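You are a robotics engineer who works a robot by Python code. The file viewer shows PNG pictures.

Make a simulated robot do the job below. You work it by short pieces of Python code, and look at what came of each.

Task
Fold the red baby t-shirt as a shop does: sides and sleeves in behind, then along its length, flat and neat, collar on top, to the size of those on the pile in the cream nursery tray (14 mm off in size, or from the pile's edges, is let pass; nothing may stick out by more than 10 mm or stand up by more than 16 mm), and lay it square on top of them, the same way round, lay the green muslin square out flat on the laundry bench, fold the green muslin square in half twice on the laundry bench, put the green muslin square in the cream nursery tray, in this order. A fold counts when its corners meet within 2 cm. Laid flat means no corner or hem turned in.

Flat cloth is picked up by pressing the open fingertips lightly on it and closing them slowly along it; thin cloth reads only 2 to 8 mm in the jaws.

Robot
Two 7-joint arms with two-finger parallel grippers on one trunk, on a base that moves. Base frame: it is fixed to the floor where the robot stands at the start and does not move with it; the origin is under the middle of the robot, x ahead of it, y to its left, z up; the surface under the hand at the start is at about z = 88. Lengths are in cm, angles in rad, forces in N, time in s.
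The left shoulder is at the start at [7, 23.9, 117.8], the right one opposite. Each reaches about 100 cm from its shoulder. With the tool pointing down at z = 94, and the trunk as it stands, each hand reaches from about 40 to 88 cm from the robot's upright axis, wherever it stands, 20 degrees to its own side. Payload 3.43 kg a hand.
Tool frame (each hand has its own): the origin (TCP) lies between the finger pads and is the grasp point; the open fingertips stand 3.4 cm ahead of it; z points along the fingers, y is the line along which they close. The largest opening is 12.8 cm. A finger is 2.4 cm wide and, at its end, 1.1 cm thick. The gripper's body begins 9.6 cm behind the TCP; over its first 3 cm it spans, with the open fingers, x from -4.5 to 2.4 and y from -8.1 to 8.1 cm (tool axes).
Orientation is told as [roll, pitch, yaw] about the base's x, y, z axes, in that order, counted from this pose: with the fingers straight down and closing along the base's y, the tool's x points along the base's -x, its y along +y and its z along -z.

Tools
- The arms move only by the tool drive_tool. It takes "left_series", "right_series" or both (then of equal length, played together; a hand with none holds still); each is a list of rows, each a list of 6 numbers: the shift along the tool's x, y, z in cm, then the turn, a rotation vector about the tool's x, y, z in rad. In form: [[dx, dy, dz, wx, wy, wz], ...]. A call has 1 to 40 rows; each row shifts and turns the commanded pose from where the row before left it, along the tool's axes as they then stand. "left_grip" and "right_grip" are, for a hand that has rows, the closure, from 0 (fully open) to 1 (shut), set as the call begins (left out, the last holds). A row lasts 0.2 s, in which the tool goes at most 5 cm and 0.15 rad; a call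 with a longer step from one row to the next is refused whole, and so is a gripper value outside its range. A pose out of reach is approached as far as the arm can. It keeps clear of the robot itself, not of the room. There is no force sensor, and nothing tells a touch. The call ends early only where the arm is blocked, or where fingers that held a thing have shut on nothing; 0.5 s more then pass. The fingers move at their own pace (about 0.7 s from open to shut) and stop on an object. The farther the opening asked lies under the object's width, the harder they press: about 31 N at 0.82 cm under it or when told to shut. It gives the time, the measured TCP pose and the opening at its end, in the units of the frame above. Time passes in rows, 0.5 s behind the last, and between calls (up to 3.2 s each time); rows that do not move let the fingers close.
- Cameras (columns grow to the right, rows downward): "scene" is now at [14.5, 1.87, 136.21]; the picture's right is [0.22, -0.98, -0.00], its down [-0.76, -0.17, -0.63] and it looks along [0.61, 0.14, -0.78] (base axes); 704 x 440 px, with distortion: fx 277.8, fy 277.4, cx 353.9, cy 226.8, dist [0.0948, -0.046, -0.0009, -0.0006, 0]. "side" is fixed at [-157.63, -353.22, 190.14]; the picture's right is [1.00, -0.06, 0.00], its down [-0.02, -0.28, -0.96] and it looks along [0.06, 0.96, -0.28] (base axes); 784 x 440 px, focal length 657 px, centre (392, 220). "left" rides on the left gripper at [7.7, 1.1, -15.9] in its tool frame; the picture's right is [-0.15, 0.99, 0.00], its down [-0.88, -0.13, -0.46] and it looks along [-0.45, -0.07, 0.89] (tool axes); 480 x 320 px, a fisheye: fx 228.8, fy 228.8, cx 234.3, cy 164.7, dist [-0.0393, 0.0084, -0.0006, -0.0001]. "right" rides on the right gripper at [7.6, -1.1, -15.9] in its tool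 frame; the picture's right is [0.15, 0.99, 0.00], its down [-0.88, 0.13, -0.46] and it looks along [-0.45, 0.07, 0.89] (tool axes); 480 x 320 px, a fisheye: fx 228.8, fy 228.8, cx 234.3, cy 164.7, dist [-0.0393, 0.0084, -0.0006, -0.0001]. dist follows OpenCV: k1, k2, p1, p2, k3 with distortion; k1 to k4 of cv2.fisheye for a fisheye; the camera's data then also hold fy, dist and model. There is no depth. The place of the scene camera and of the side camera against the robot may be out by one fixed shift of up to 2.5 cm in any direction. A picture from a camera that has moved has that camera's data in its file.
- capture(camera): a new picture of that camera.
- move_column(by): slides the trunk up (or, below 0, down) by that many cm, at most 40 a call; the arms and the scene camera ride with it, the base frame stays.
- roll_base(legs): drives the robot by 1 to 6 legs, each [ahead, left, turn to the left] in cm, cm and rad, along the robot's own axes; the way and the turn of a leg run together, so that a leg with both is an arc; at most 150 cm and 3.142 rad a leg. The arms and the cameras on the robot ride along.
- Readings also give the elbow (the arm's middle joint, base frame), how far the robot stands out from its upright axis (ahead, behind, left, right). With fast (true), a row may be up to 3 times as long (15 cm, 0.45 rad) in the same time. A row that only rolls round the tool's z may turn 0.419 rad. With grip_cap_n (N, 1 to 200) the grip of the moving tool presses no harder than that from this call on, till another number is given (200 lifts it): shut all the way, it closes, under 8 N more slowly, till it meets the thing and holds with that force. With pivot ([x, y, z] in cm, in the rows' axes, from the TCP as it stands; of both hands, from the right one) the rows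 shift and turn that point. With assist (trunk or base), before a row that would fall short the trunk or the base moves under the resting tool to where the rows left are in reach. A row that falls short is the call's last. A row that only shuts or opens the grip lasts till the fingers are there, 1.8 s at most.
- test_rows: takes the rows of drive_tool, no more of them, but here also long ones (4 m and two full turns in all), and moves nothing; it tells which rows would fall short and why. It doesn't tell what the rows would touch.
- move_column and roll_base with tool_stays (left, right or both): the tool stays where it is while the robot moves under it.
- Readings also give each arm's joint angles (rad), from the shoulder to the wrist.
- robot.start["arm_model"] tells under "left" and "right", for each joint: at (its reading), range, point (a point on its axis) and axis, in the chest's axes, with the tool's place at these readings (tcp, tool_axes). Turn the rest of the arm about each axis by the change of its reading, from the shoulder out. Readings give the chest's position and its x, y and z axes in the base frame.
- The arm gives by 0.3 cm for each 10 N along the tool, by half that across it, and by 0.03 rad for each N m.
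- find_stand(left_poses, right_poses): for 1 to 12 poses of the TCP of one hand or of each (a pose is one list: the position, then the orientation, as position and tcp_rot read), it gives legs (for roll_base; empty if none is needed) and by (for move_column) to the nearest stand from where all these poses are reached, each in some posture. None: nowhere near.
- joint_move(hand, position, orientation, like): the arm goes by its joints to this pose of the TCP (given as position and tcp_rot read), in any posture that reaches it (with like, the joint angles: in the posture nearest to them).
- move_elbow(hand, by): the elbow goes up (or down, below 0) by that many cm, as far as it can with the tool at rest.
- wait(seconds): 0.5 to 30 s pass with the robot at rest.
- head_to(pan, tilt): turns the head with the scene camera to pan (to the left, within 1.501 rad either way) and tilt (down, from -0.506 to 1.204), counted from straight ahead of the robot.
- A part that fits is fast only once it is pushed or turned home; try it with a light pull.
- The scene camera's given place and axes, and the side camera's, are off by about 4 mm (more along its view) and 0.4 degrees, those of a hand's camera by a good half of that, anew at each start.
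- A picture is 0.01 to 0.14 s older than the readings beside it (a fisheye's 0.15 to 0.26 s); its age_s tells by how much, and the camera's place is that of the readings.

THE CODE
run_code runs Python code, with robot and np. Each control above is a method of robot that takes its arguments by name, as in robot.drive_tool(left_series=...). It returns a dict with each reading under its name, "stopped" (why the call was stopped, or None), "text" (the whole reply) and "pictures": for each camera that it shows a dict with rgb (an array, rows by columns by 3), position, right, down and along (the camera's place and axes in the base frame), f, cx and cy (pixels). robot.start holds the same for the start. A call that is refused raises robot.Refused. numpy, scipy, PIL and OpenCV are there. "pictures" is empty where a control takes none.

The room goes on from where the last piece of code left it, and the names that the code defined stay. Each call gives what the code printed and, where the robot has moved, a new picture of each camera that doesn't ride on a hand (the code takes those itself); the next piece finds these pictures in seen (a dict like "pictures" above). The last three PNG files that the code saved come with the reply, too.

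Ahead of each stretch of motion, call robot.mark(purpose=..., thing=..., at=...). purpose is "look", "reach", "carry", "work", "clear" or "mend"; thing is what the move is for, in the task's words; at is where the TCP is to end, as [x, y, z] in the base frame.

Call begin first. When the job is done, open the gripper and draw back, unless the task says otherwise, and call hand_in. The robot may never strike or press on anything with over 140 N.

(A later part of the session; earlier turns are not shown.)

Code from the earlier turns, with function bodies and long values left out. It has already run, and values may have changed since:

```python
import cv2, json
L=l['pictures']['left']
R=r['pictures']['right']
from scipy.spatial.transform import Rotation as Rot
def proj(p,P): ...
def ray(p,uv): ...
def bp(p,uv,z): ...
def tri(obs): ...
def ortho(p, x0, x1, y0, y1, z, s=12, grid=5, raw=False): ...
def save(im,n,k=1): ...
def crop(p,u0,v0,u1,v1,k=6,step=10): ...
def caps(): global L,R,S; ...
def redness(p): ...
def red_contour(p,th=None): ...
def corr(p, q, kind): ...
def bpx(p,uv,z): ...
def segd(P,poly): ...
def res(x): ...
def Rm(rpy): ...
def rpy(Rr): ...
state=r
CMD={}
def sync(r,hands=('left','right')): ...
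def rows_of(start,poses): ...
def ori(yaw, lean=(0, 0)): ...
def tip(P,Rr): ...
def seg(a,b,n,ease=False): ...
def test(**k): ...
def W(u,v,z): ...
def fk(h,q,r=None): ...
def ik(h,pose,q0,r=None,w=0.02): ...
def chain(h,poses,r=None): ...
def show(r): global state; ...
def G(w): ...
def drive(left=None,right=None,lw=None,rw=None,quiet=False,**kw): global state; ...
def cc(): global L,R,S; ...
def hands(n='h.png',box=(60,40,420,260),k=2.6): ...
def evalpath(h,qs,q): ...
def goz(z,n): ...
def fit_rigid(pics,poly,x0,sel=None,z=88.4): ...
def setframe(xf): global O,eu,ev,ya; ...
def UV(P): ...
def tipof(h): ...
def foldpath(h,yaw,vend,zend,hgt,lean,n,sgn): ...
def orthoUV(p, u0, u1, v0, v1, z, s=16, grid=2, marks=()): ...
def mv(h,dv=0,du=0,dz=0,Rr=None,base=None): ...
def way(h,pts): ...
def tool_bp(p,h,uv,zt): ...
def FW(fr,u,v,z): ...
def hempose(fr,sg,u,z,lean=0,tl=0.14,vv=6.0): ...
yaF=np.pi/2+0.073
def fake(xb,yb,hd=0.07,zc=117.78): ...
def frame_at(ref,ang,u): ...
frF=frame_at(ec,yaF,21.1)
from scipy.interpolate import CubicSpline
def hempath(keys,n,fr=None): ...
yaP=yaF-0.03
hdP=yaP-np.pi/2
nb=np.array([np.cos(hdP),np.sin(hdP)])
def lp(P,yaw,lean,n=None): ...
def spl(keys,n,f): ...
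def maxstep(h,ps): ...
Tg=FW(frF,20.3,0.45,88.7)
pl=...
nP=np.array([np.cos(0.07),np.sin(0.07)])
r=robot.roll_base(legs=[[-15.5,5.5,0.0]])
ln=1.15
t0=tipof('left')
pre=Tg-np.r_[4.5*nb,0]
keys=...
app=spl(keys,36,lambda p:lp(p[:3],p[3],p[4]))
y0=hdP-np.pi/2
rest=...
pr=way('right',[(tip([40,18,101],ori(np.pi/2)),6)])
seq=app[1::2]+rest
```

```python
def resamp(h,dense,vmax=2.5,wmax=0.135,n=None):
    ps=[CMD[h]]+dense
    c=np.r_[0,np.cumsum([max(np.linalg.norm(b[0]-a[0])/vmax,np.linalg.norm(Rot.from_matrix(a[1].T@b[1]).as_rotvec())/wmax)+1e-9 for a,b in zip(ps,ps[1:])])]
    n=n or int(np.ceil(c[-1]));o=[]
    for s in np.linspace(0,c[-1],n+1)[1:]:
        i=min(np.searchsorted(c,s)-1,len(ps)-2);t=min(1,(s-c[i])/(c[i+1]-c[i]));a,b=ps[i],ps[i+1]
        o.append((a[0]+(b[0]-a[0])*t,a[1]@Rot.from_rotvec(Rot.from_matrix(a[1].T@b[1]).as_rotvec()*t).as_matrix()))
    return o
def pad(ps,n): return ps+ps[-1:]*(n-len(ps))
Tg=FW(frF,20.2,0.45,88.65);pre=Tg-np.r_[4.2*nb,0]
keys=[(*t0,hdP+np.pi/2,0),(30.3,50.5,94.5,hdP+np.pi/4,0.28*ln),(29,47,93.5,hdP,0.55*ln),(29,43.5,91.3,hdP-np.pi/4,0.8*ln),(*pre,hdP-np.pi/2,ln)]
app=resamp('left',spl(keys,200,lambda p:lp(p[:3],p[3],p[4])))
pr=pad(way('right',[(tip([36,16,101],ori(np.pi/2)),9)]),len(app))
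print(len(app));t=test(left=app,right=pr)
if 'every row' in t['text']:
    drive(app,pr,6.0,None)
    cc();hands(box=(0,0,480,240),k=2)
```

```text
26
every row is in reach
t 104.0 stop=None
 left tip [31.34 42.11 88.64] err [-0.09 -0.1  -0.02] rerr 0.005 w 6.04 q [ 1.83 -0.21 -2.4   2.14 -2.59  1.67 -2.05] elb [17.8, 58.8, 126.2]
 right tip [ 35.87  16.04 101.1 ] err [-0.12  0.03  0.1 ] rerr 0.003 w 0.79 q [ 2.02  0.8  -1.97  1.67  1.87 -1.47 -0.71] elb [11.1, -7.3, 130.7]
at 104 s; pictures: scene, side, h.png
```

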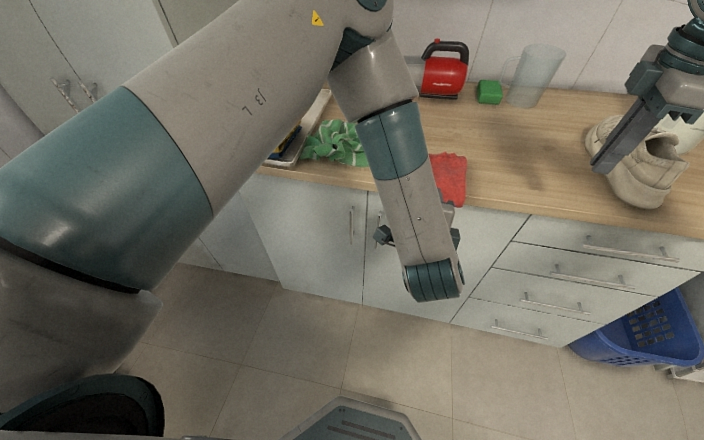

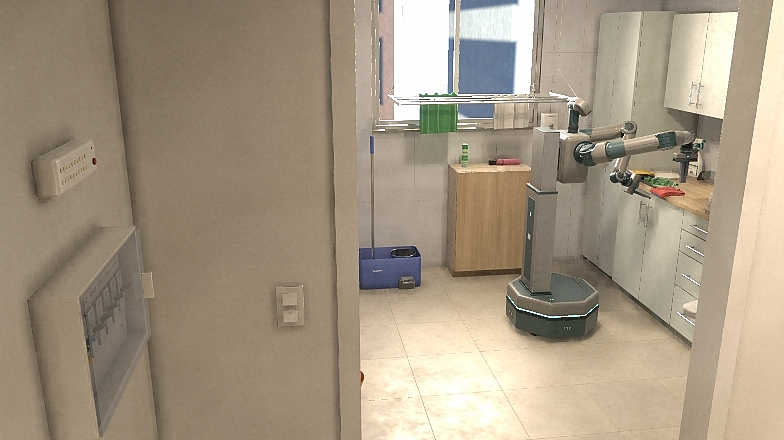

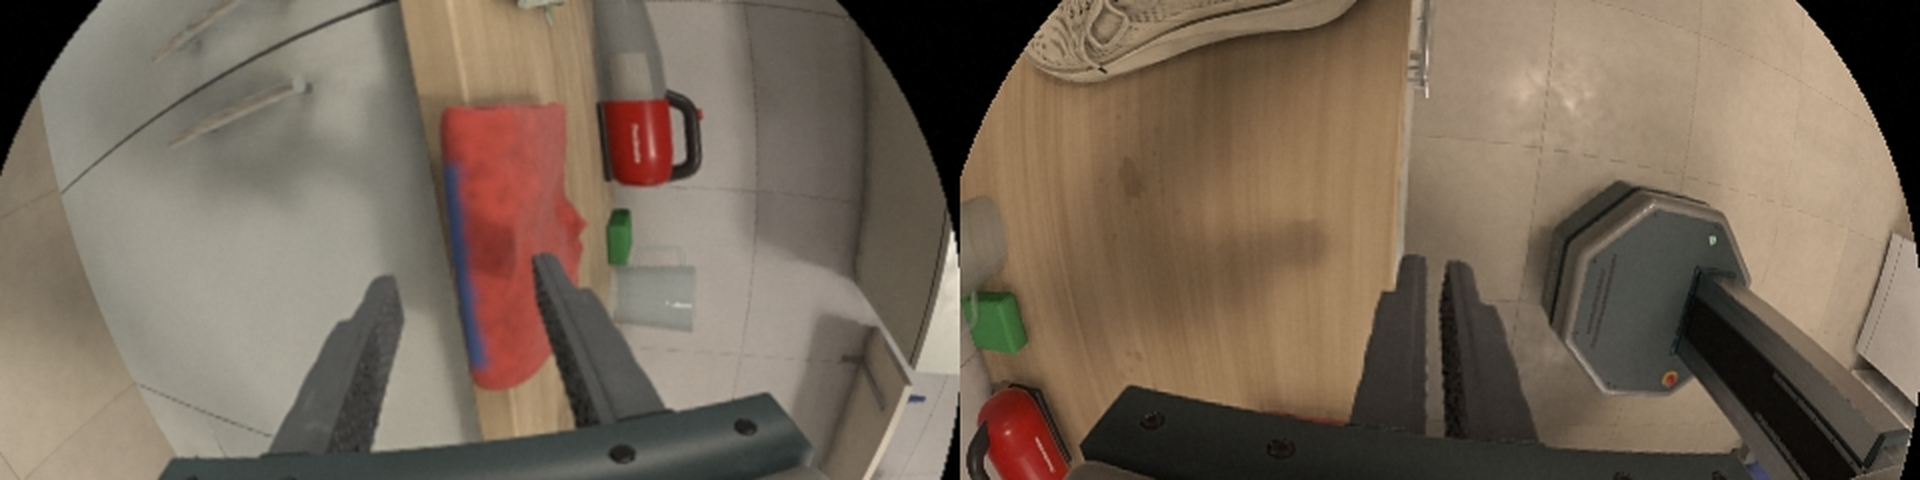

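```python
robot.mark(purpose="reach",thing="red baby t-shirt",at=[float(v) for v in lp(Tg,y0,ln)[0]])
Rv=ori(yaF)
pr=way('right',[(tip(FW(frF,31.6,-4,95),Rv),7),(tip(FW(frF,31.6,-2.4,92),Rv),2)])
pl=pad(way('left',[(lp(Tg,y0,ln),7)]),9)
t=test(left=pl,right=pr+[tip(FW(frF,32,-2.4,89.1),Rv)][:0])
drive(pl,pr)
cc();hands(box=(100,0,400,220),k=3)
```

```text
every row is in reach
t 106.6 stop=None
 left tip [35.62 42.31 88.66] err [-0.01 -0.08  0.  ] rerr 0.005 w 6.04 q [ 1.81 -0.14 -2.38  2.04 -2.64  1.59 -2.16] elb [18.4, 61.6, 125.6]
 right tip [47.06 40.48 92.07] err [-0.14  0.11  0.07] rerr 0.000 w 0.79 q [ 1.75  0.18 -1.93  1.02  1.89 -1.39 -0.79] elb [22.2, 17.5, 124.4]
at 107 s; pictures: scene, side, h.png
```

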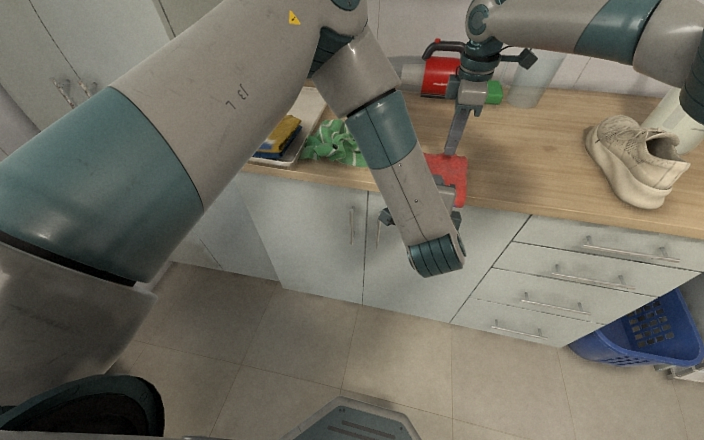

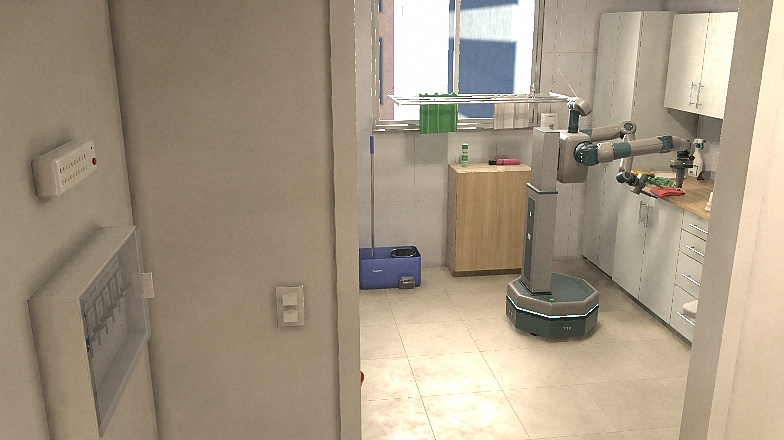

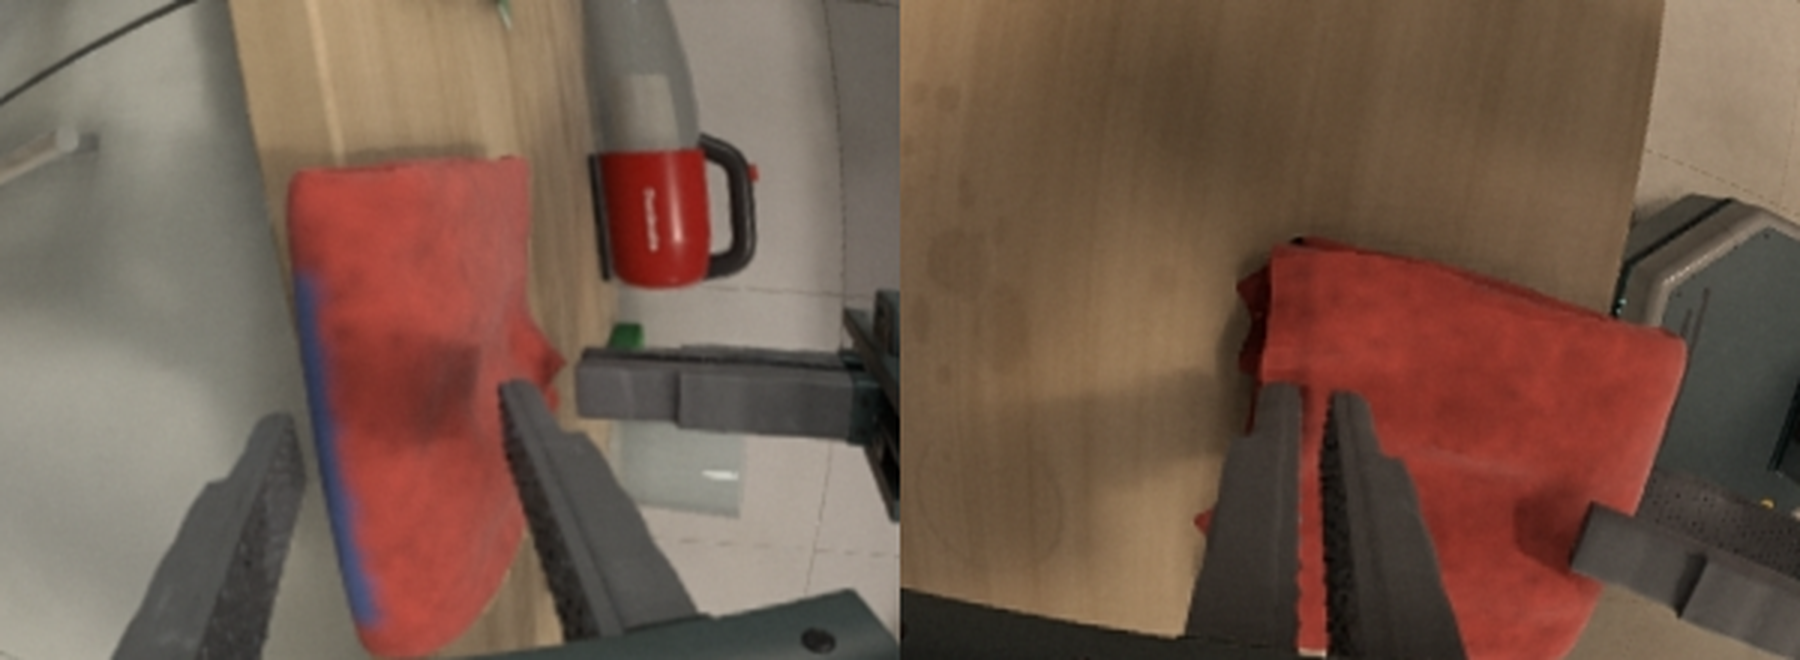

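```python
robot.mark(purpose="work",thing="red baby t-shirt",at=[float(v) for v in tip(FW(frF,32.4,-2.2,89.15),Rv)[0]])
pr=way('right',[(tip(FW(frF,32.0,-2.2,89.2),Rv),5),(tip(FW(frF,32.5,-2.2,89.1),Rv),3),(tip(FW(frF,33,-3,93),Rv),3)])
drive(None,pr)
cc();hands('a.png',box=(100,0,400,220),k=3)
```

```text
t 109.7 stop=None
 left tip [35.62 42.33 88.73] err [-0.01 -0.06  0.07] rerr 0.005 w 6.04 q [ 1.82 -0.14 -2.38  2.04 -2.64  1.59 -2.16] elb [18.3, 61.7, 125.7]
 right tip [48.57 39.94 93.12] err [-0.07  0.05  0.12] rerr 0.002 w 0.79 q [ 1.75  0.16 -1.92  0.93  1.91 -1.42 -0.86] elb [22.2, 18.4, 124.4]
at 110 s; pictures: scene, side, a.png
```

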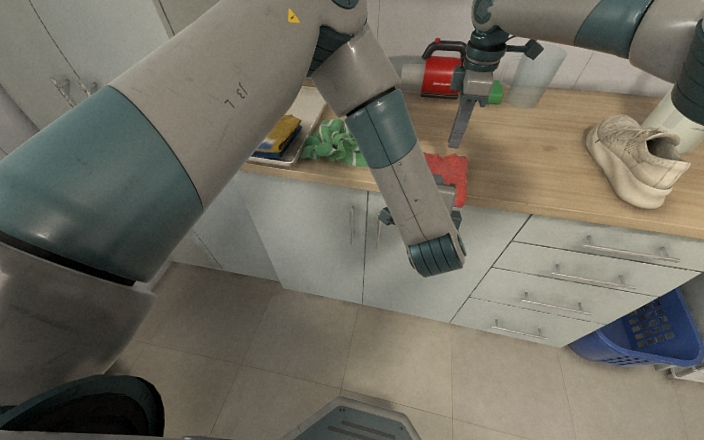

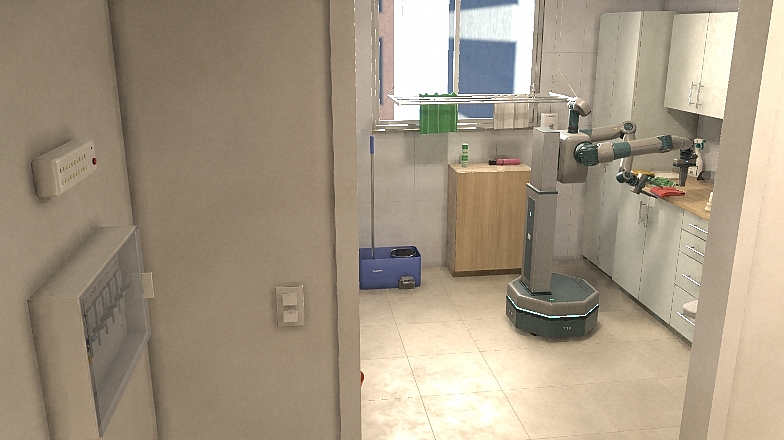

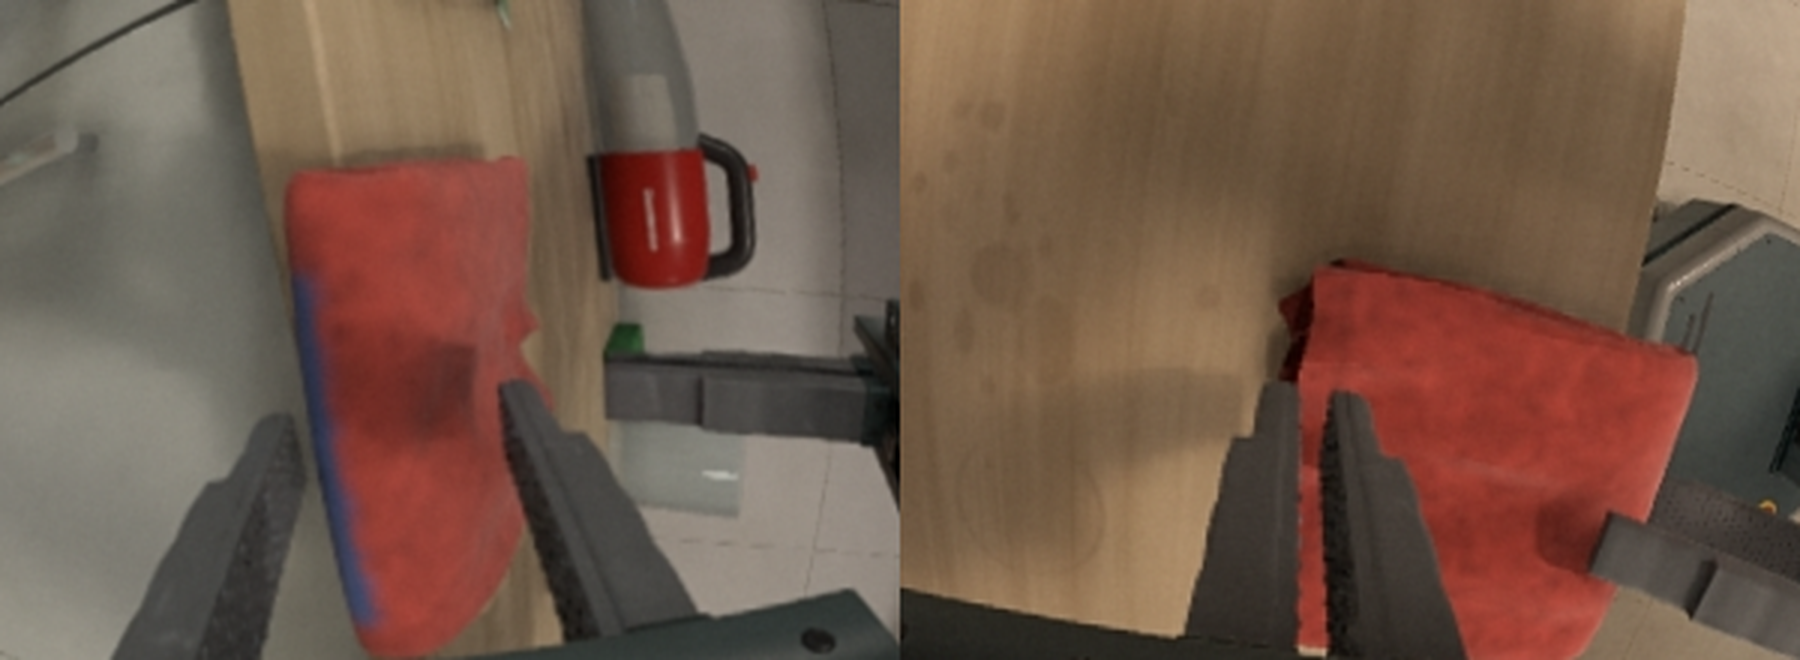

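```python
robot.mark(purpose="carry",thing="red baby t-shirt",at=[34.5,88.6,95.8])
pr=way('right',[(tip([42,18,102],ori(np.pi/2)),9)])
drive([CMD['left']]*9,pr,0,None,grip_cap_n=10)
cc();hands('a.png',box=(100,0,400,220),k=3)
```

```text
t 112.2 stop=None
 left tip [35.64 42.36 88.7 ] err [ 0.02 -0.03  0.06] rerr 0.003 w 2.44 q [ 1.82 -0.13 -2.38  2.04 -2.64  1.58 -2.16] elb [18.3, 61.8, 125.8]
 right tip [ 41.93  17.97 102.04] err [-0.06 -0.02  0.04] rerr 0.006 w 0.79 q [ 1.98  0.66 -1.96  1.41  1.9  -1.5  -0.83] elb [14.6, -2.5, 130.8]
at 113 s; pictures: scene, side, a.png
```

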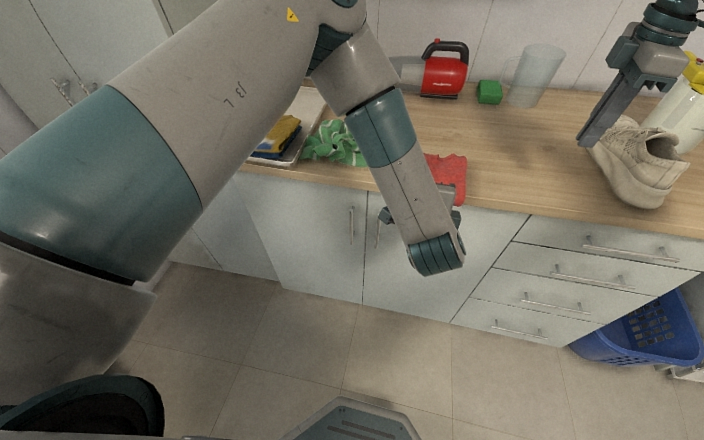

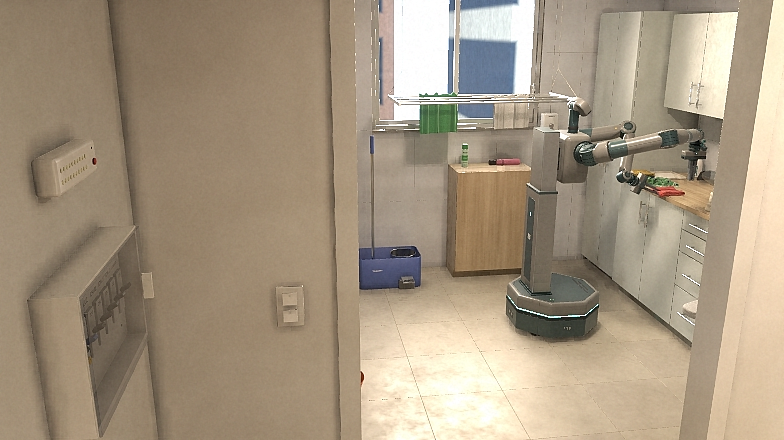

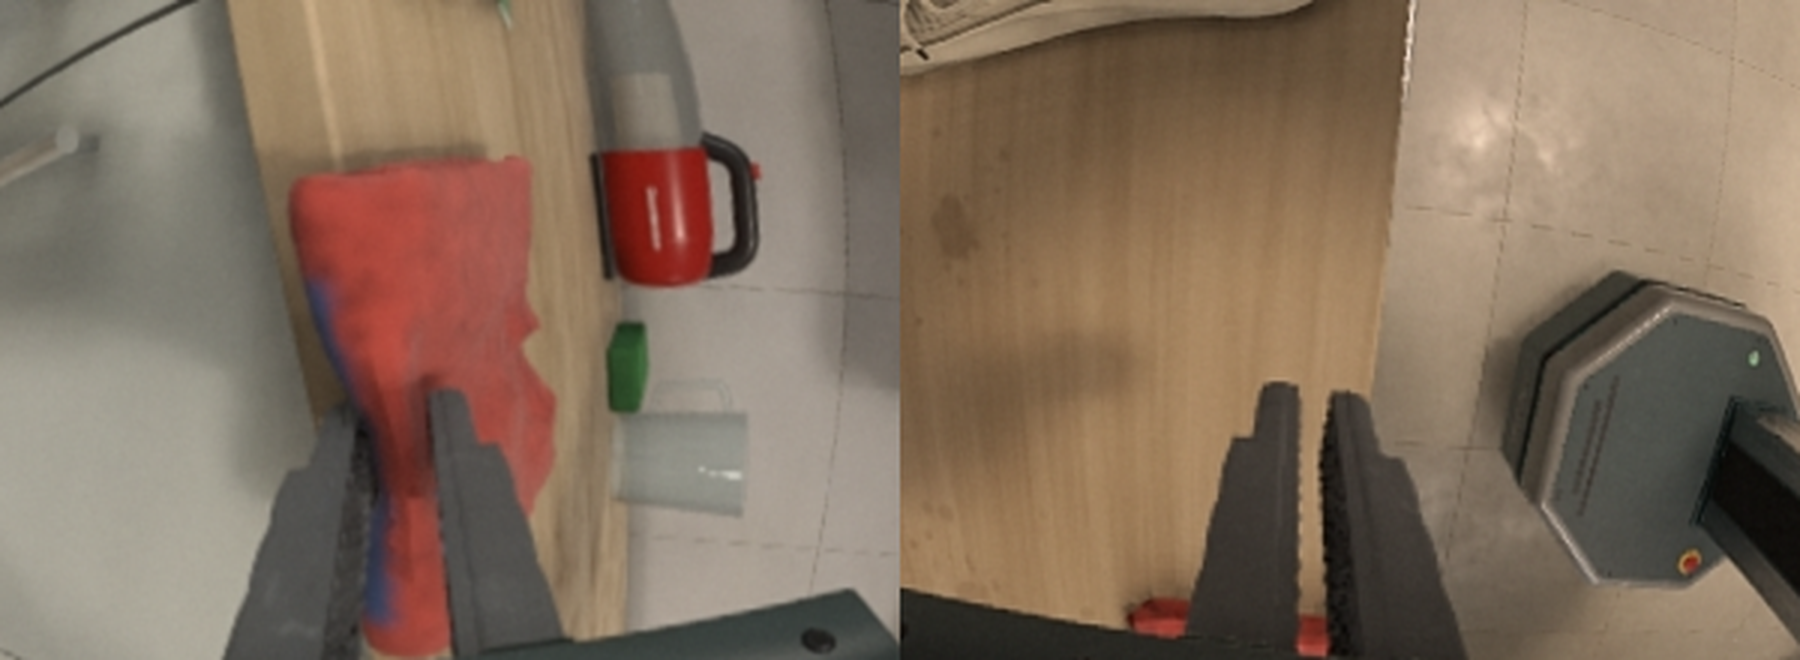

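```python
drive([CMD['left']]*5,None,0,None,grip_cap_n=14)
cc();hands('a.png',box=(100,0,400,220),k=3)
t0=tipof('left')
keys=[(*t0,y0,ln),(35.7,42.4,91,y0,1.15),(36.8,42.5,95,y0,1.02),(38.3,42.6,99.5,y0+0.05,0.8),(39,42.8,104,y0+0.3,0.55),(39,44,107,y0+0.65,0.35)]
up=resamp('left',spl(keys,100,lambda p:lp(p[:3],p[3],p[4])),1.3,0.1)
print(len(up));t=test(left=up)
if 'every row' in t['text'] and state['left_gripper_width']<1.3:
    drive(up)
    cc();hands(box=(0,0,480,320),k=2)
    save(crop(S,330,60,530,230,5),'a.png')
```

```text
t 114.6 stop=None
 left tip [35.62 42.27 88.73] err [-0.01 -0.12  0.07] rerr 0.006 w 0.70 q [ 1.82 -0.14 -2.38  2.04 -2.64  1.58 -2.16] elb [18.3, 61.6, 125.8]
 right tip [ 41.86  17.97 102.05] err [-0.14 -0.04  0.05] rerr 0.006 w 0.79 q [ 1.98  0.66 -1.96  1.42  1.9  -1.5  -0.83] elb [14.5, -2.6, 130.8]
18
every row is in reach
t 119.5 stop=None
 left tip [ 38.93  44.05 107.07] err [-0.07  0.04  0.07] rerr 0.004 w 0.68 q [ 2.1   0.16 -1.93  1.56 -1.38  1.24 -2.75] elb [13.5, 73.1, 138.59]
 right tip [ 41.86  17.97 102.05] err [-0.14 -0.04  0.05] rerr 0.006 w 0.79 q [ 1.98  0.66 -1.96  1.42  1.9  -1.5  -0.83] elb [14.5, -2.6, 130.8]
at 121 s; pictures: scene, side, h.png, a.png
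```

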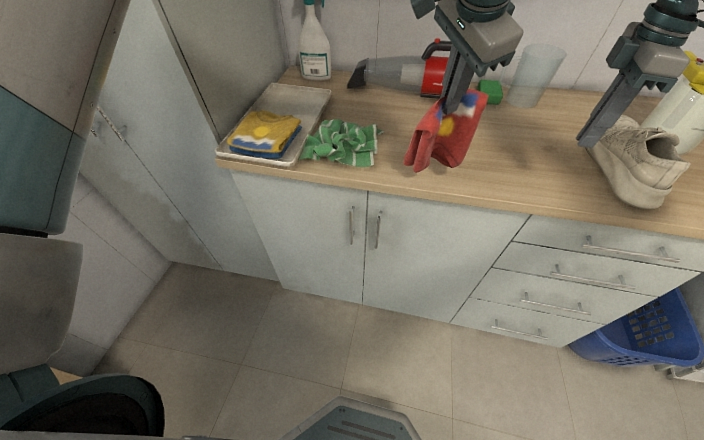

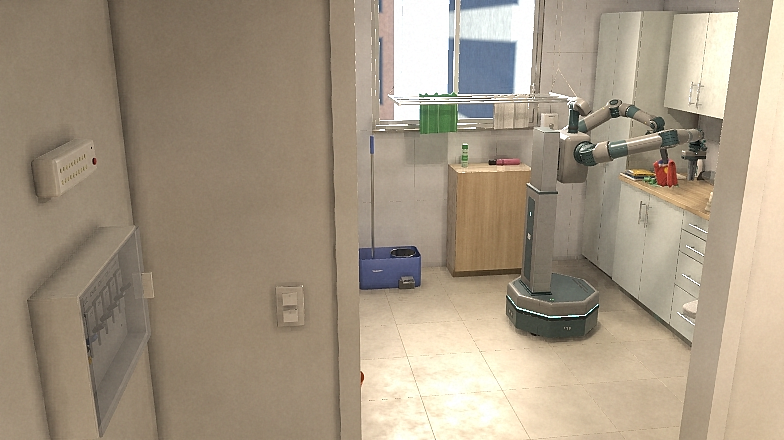

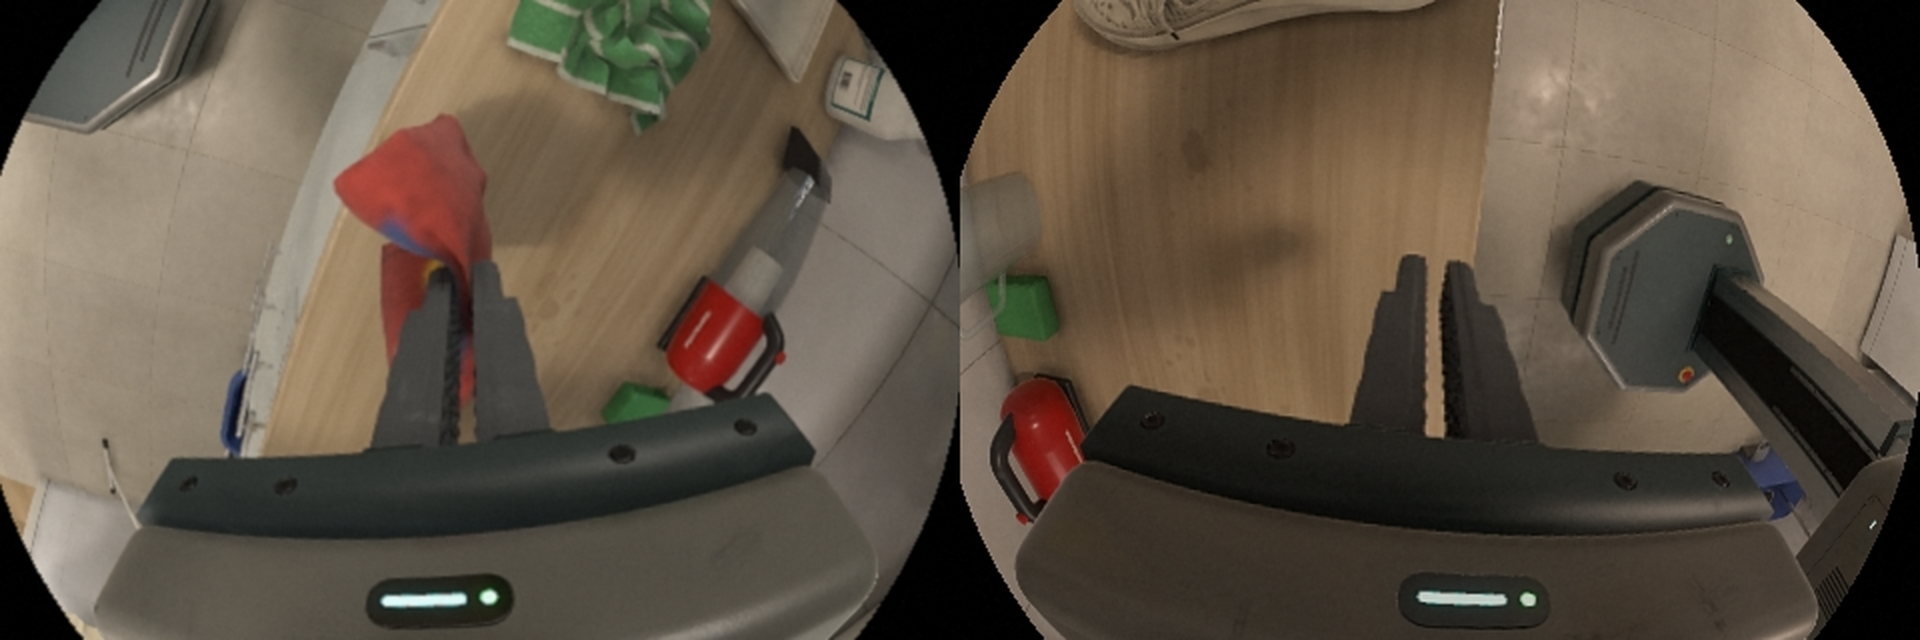

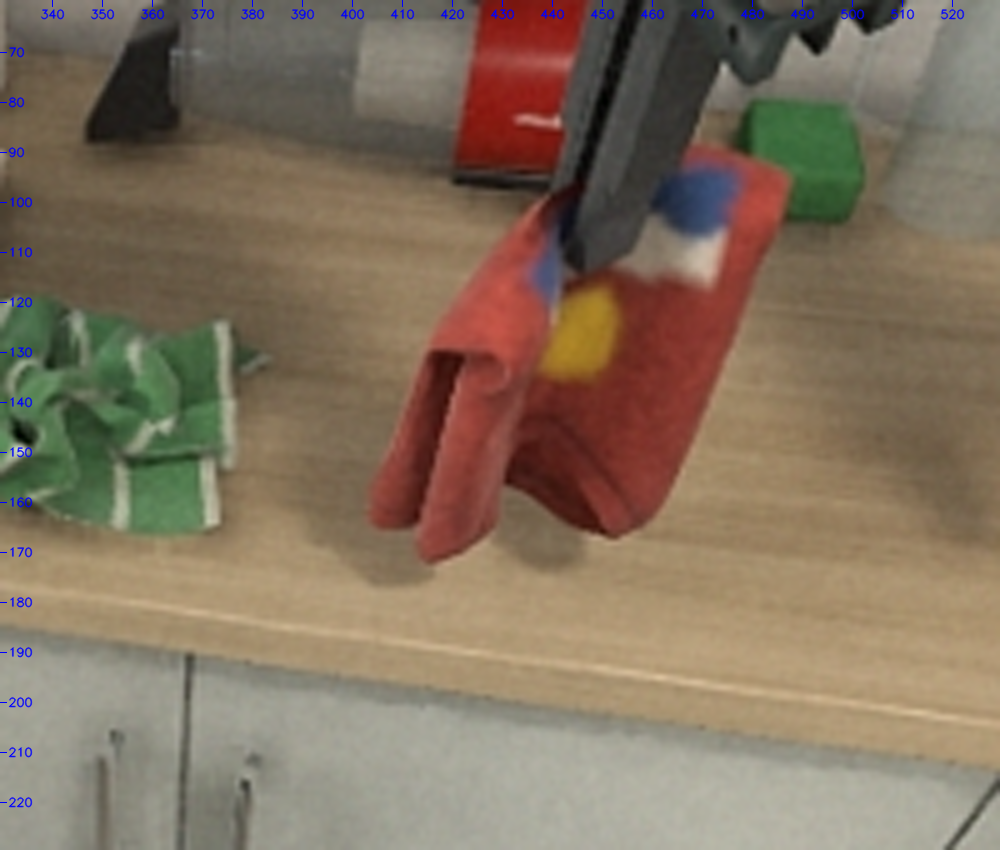

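```python
t0=tipof('left');yP=.07+np.pi/2
keys=[(*t0,y0+0.65,0.35),(39.5,50,110.5,y0+1.3,0.2),(40.5,62,111,y0+2.1,0.15),(42.5,76,111,y0+2.8,0.25),(44,87.5,110.5,yP,0.4)]
go=resamp('left',spl(keys,100,lambda p:lp(p[:3],p[3],p[4])),2.6,0.12)
print(len(go));t=test(left=go)
if 'every row' in t['text']:
    drive(go)
    cc();save(L['rgb'],'h.png',3)
    save(crop(S,180,20,380,190,5),'a.png')
    save(np.hstack([ortho(L,30,60,76,106,z,24,grid=2) for z in (92,)]),'o1.png')
```

```text
23
every row is in reach
t 128.0 stop=None
 left tip [ 43.93  87.53 110.58] err [-0.08  0.03  0.08] rerr 0.003 w 0.68 q [ 2.21  0.81 -2.17  1.43 -1.32  1.18 -1.05] elb [0.7, 97.7, 135.4]
 right tip [ 41.89  18.06 102.09] err [-0.11  0.06  0.09] rerr 0.005 w 0.79 q [ 1.98  0.66 -1.96  1.42  1.9  -1.49 -0.83] elb [14.5, -2.6, 130.8]
at 128 s; pictures: scene, side, h.png, a.png, o1.png
```

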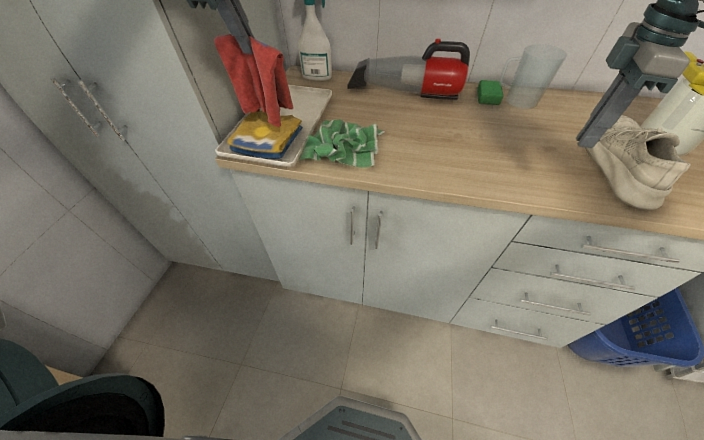

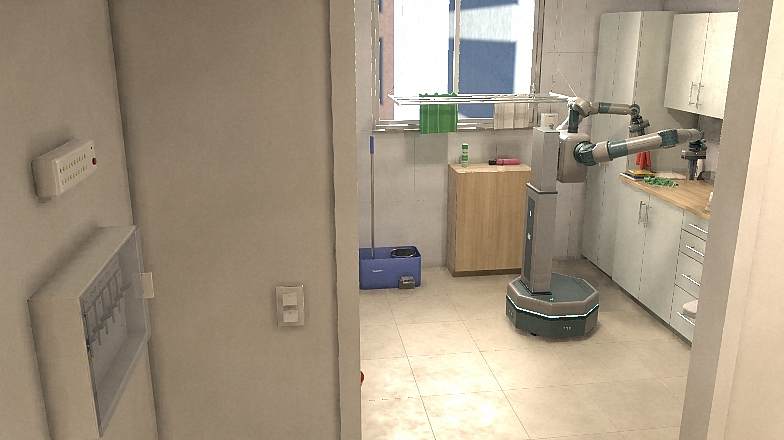

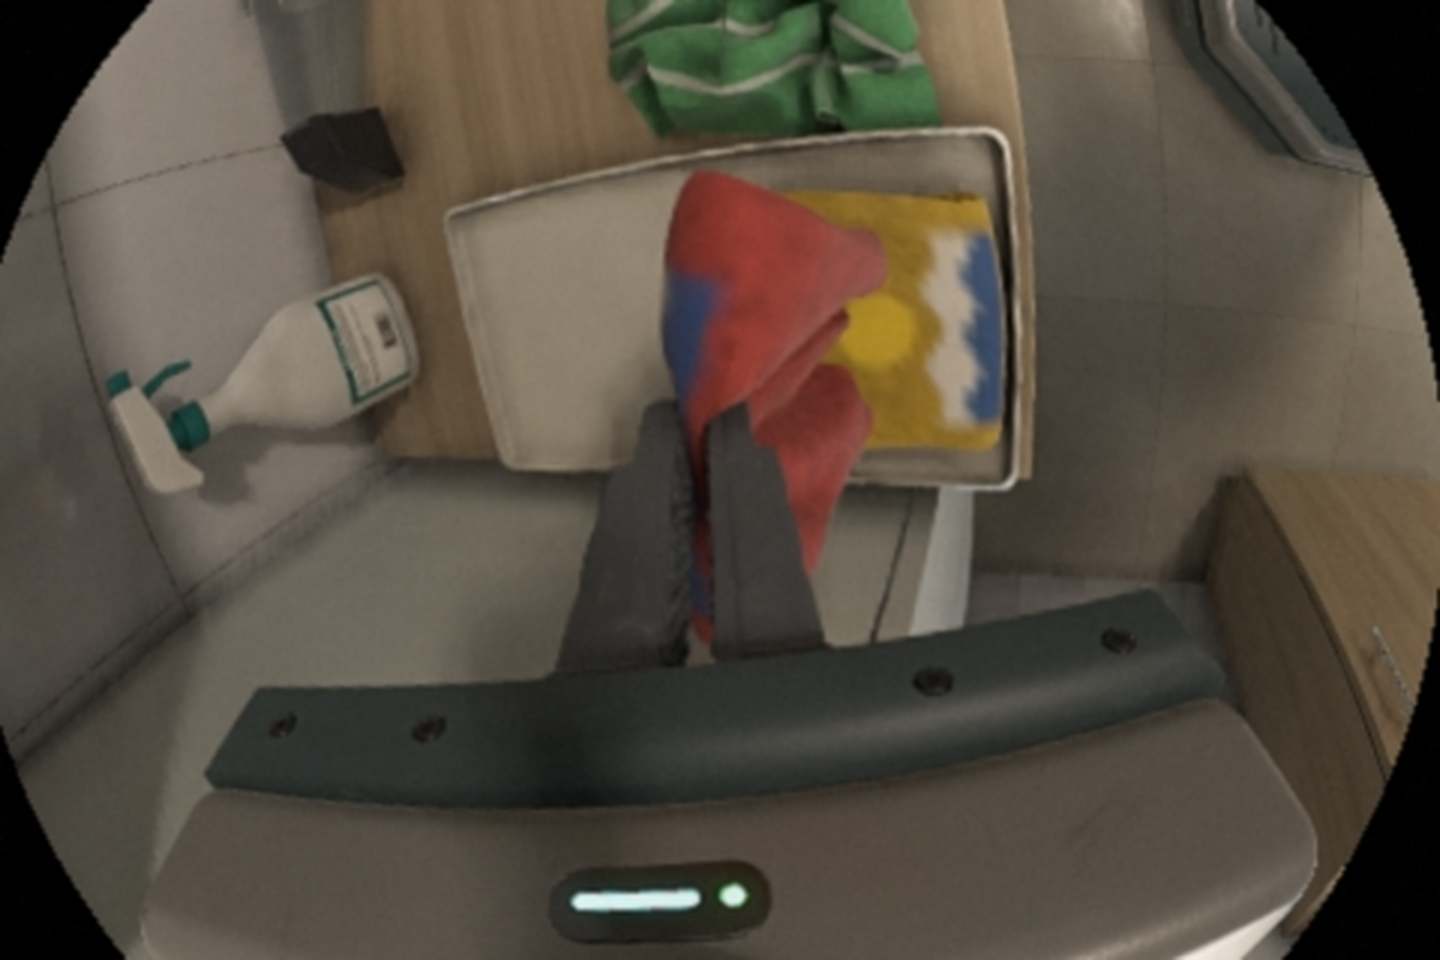

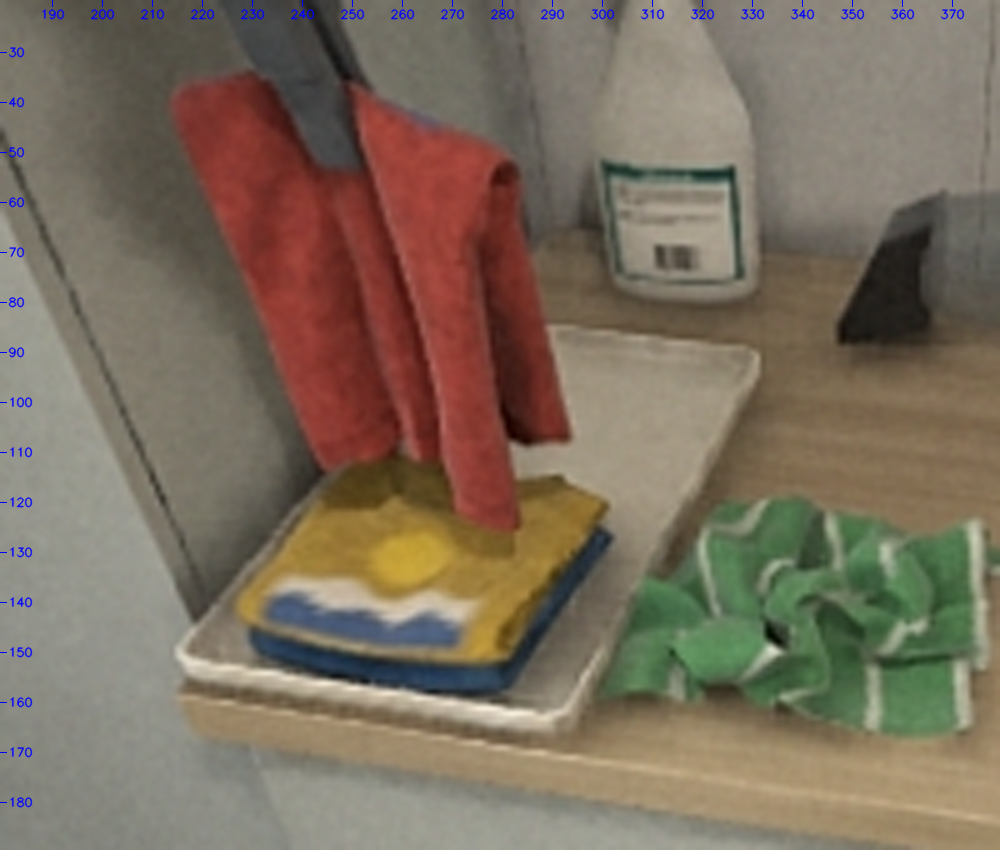

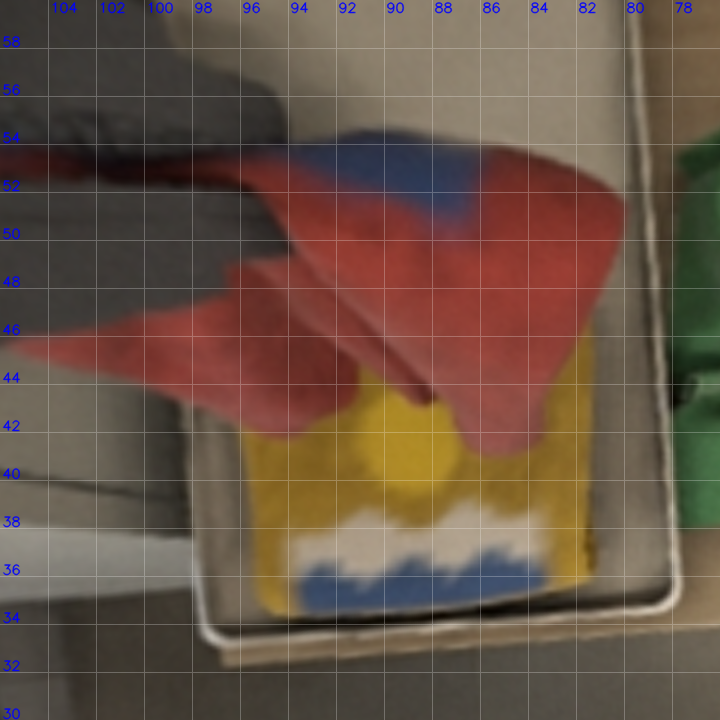

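```python
hd=0.06;nP=np.array([np.cos(hd),np.sin(hd)]);yP=hd+np.pi/2
def pp(x,z,ln,dy=0): return lp([x,88.75+0.06*(x-42)+dy,z],yP,ln,nP)
keys=[(47.5,109.8,0.35),(50.0,108.2,0.3),(48.5,106.6,0.35),(45.0,105.3,0.5),(41.0,102.8,0.7),(37.8,99.3,0.88),(36.0,96.3,1.0),(35.4,94.3,1.05)]
d=seg(CMD['left'],pp(*keys[0]),10)+spl(keys,120,lambda p:pp(*p))
dn=resamp('left',d,1.15,0.1)
print(len(dn));t=test(left=dn+[pp(37.2,94.0,1.05),pp(33,94.3,1.05)])
```

```text
27
every row is in reach
at 128 s; pictures: scene, side
```

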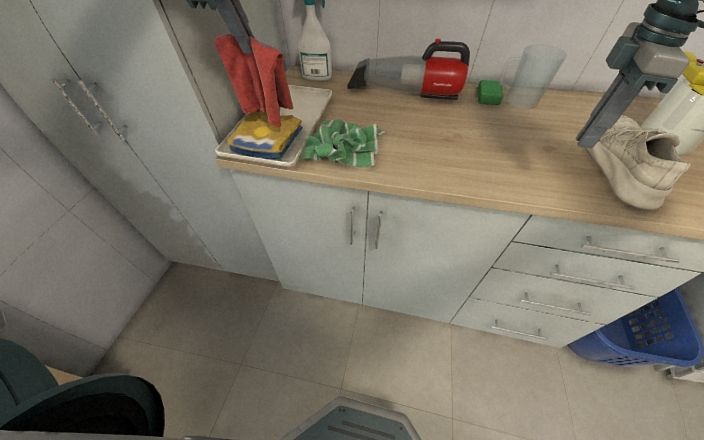

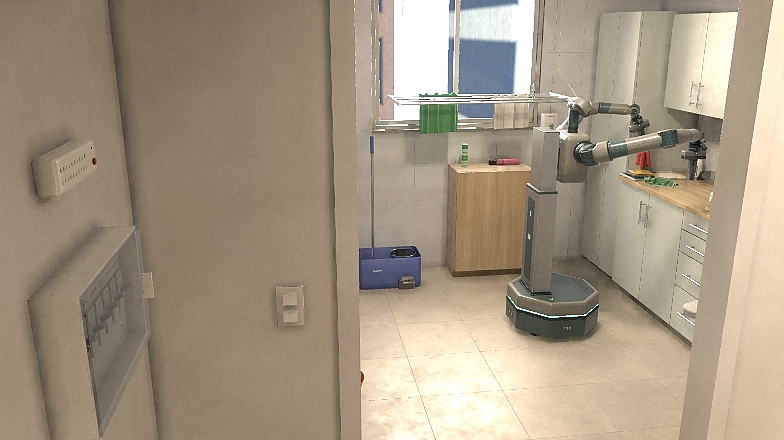

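```python
robot.mark(purpose="carry",thing="red baby t-shirt",at=[float(v) for v in pp(37.2,94.0,1.05)[0]])
drive(dn[:16])
cc();save(np.hstack([crop(L,130,20,360,220,4),crop(S,200,50,330,175,7)[:800]]),'a.png')
```

```text
t 132.2 stop=None
 left tip [ 41.69  88.78 103.4 ] err [-0.02  0.04  0.03] rerr 0.005 w 0.68 q [ 2.11  1.05 -2.12  1.8  -1.82  0.95 -0.72] elb [-4.8, 104.0, 128.6]
 right tip [ 41.9   18.07 102.1 ] err [-0.1   0.07  0.1 ] rerr 0.005 w 0.79 q [ 1.98  0.66 -1.96  1.41  1.9  -1.5  -0.83] elb [14.5, -2.6, 130.8]
at 133 s; pictures: scene, side, a.png
```

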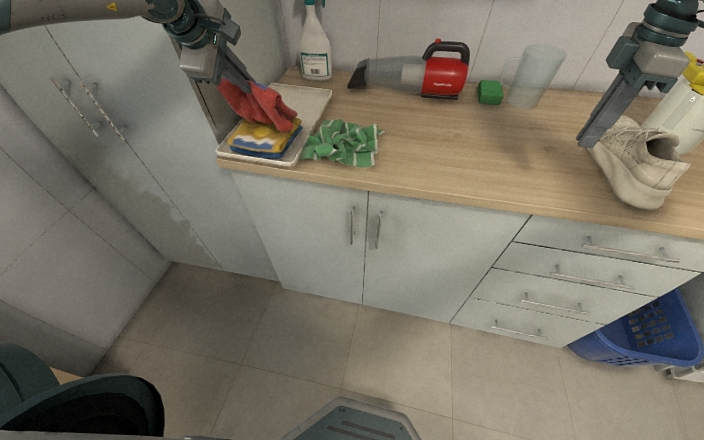

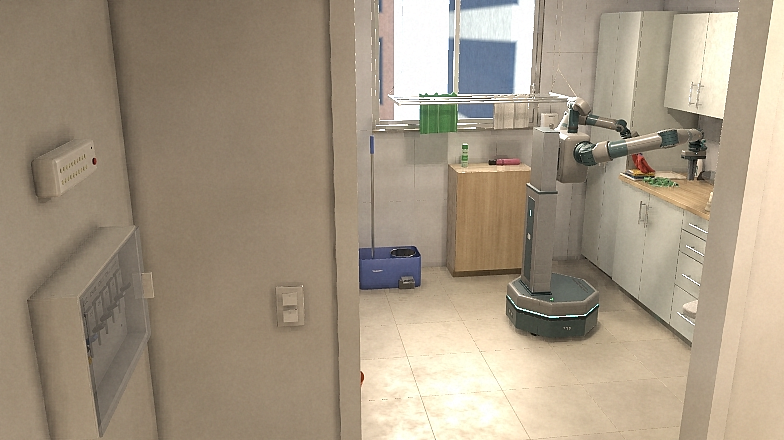

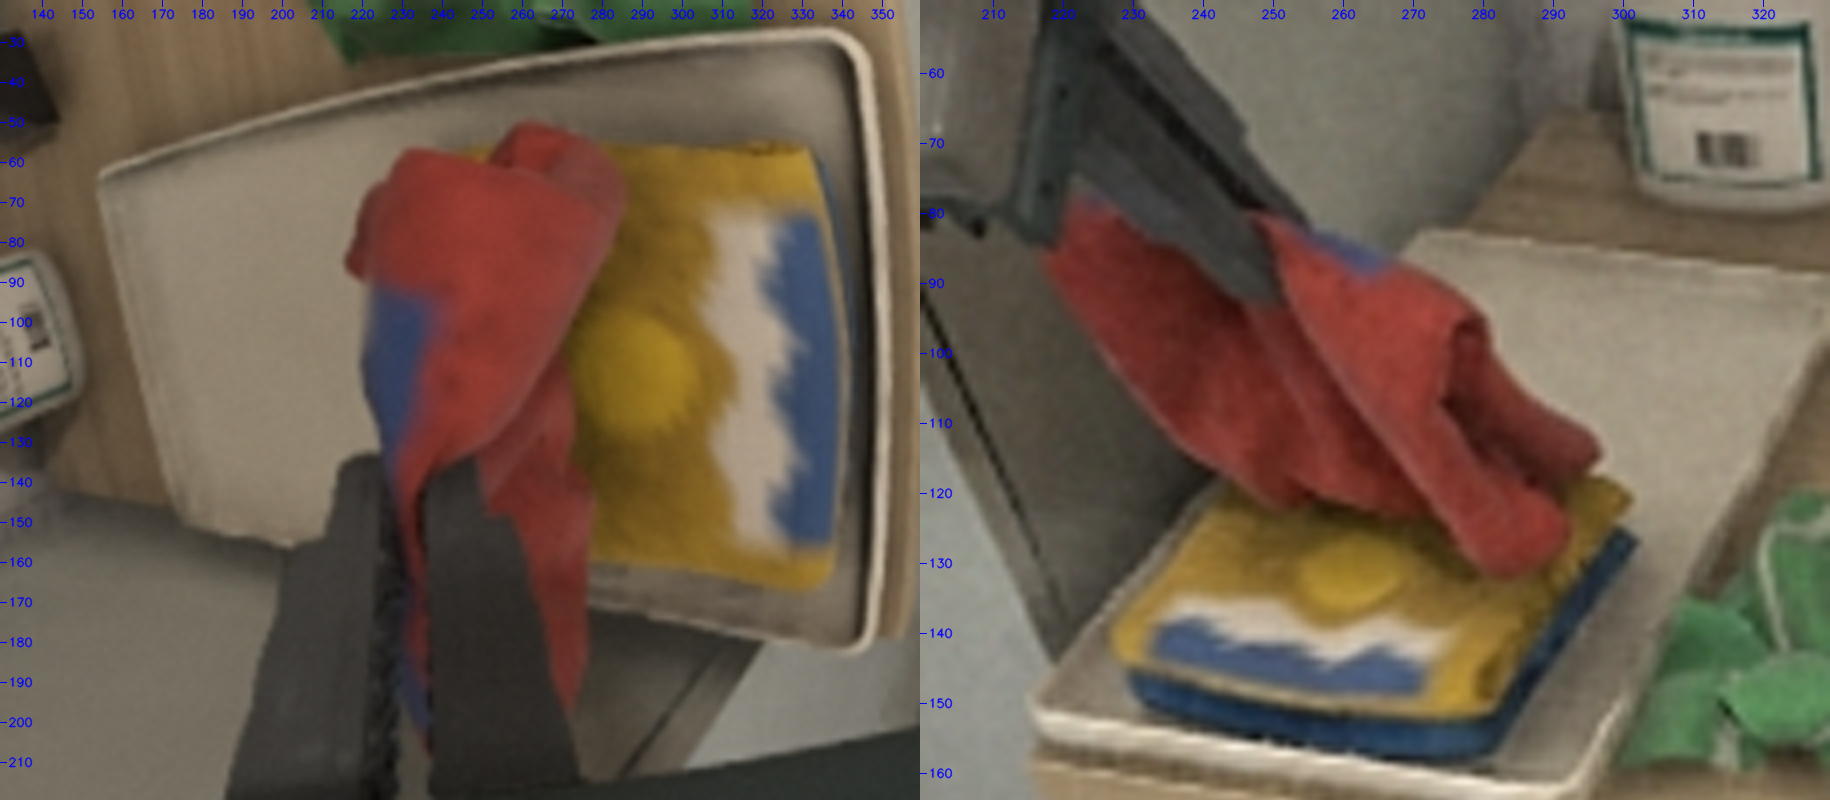

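```python
drive(dn[16:])
cc();save(np.hstack([crop(L,130,0,360,220,4),cv2.resize(crop(S,200,70,330,175,7),(1090,880))]),'a.png')
save(np.hstack([ortho(p,28,58,76,106,93.5,24,grid=2) for p in (L,S)]),'o1.png')
```

```text
t 135.5 stop=None
 left tip [35.35 88.43 94.35] err [-0.06  0.08  0.05] rerr 0.003 w 0.66 q [ 1.62  1.32 -1.94  2.19 -2.87  0.84 -0.09] elb [-12.8, 108.4, 117.4]
 right tip [ 41.87  18.09 102.11] err [-0.13  0.09  0.11] rerr 0.005 w 0.79 q [ 1.97  0.66 -1.95  1.41  1.9  -1.5  -0.83] elb [14.6, -2.6, 130.7]
at 136 s; pictures: scene, side, o1.png
```

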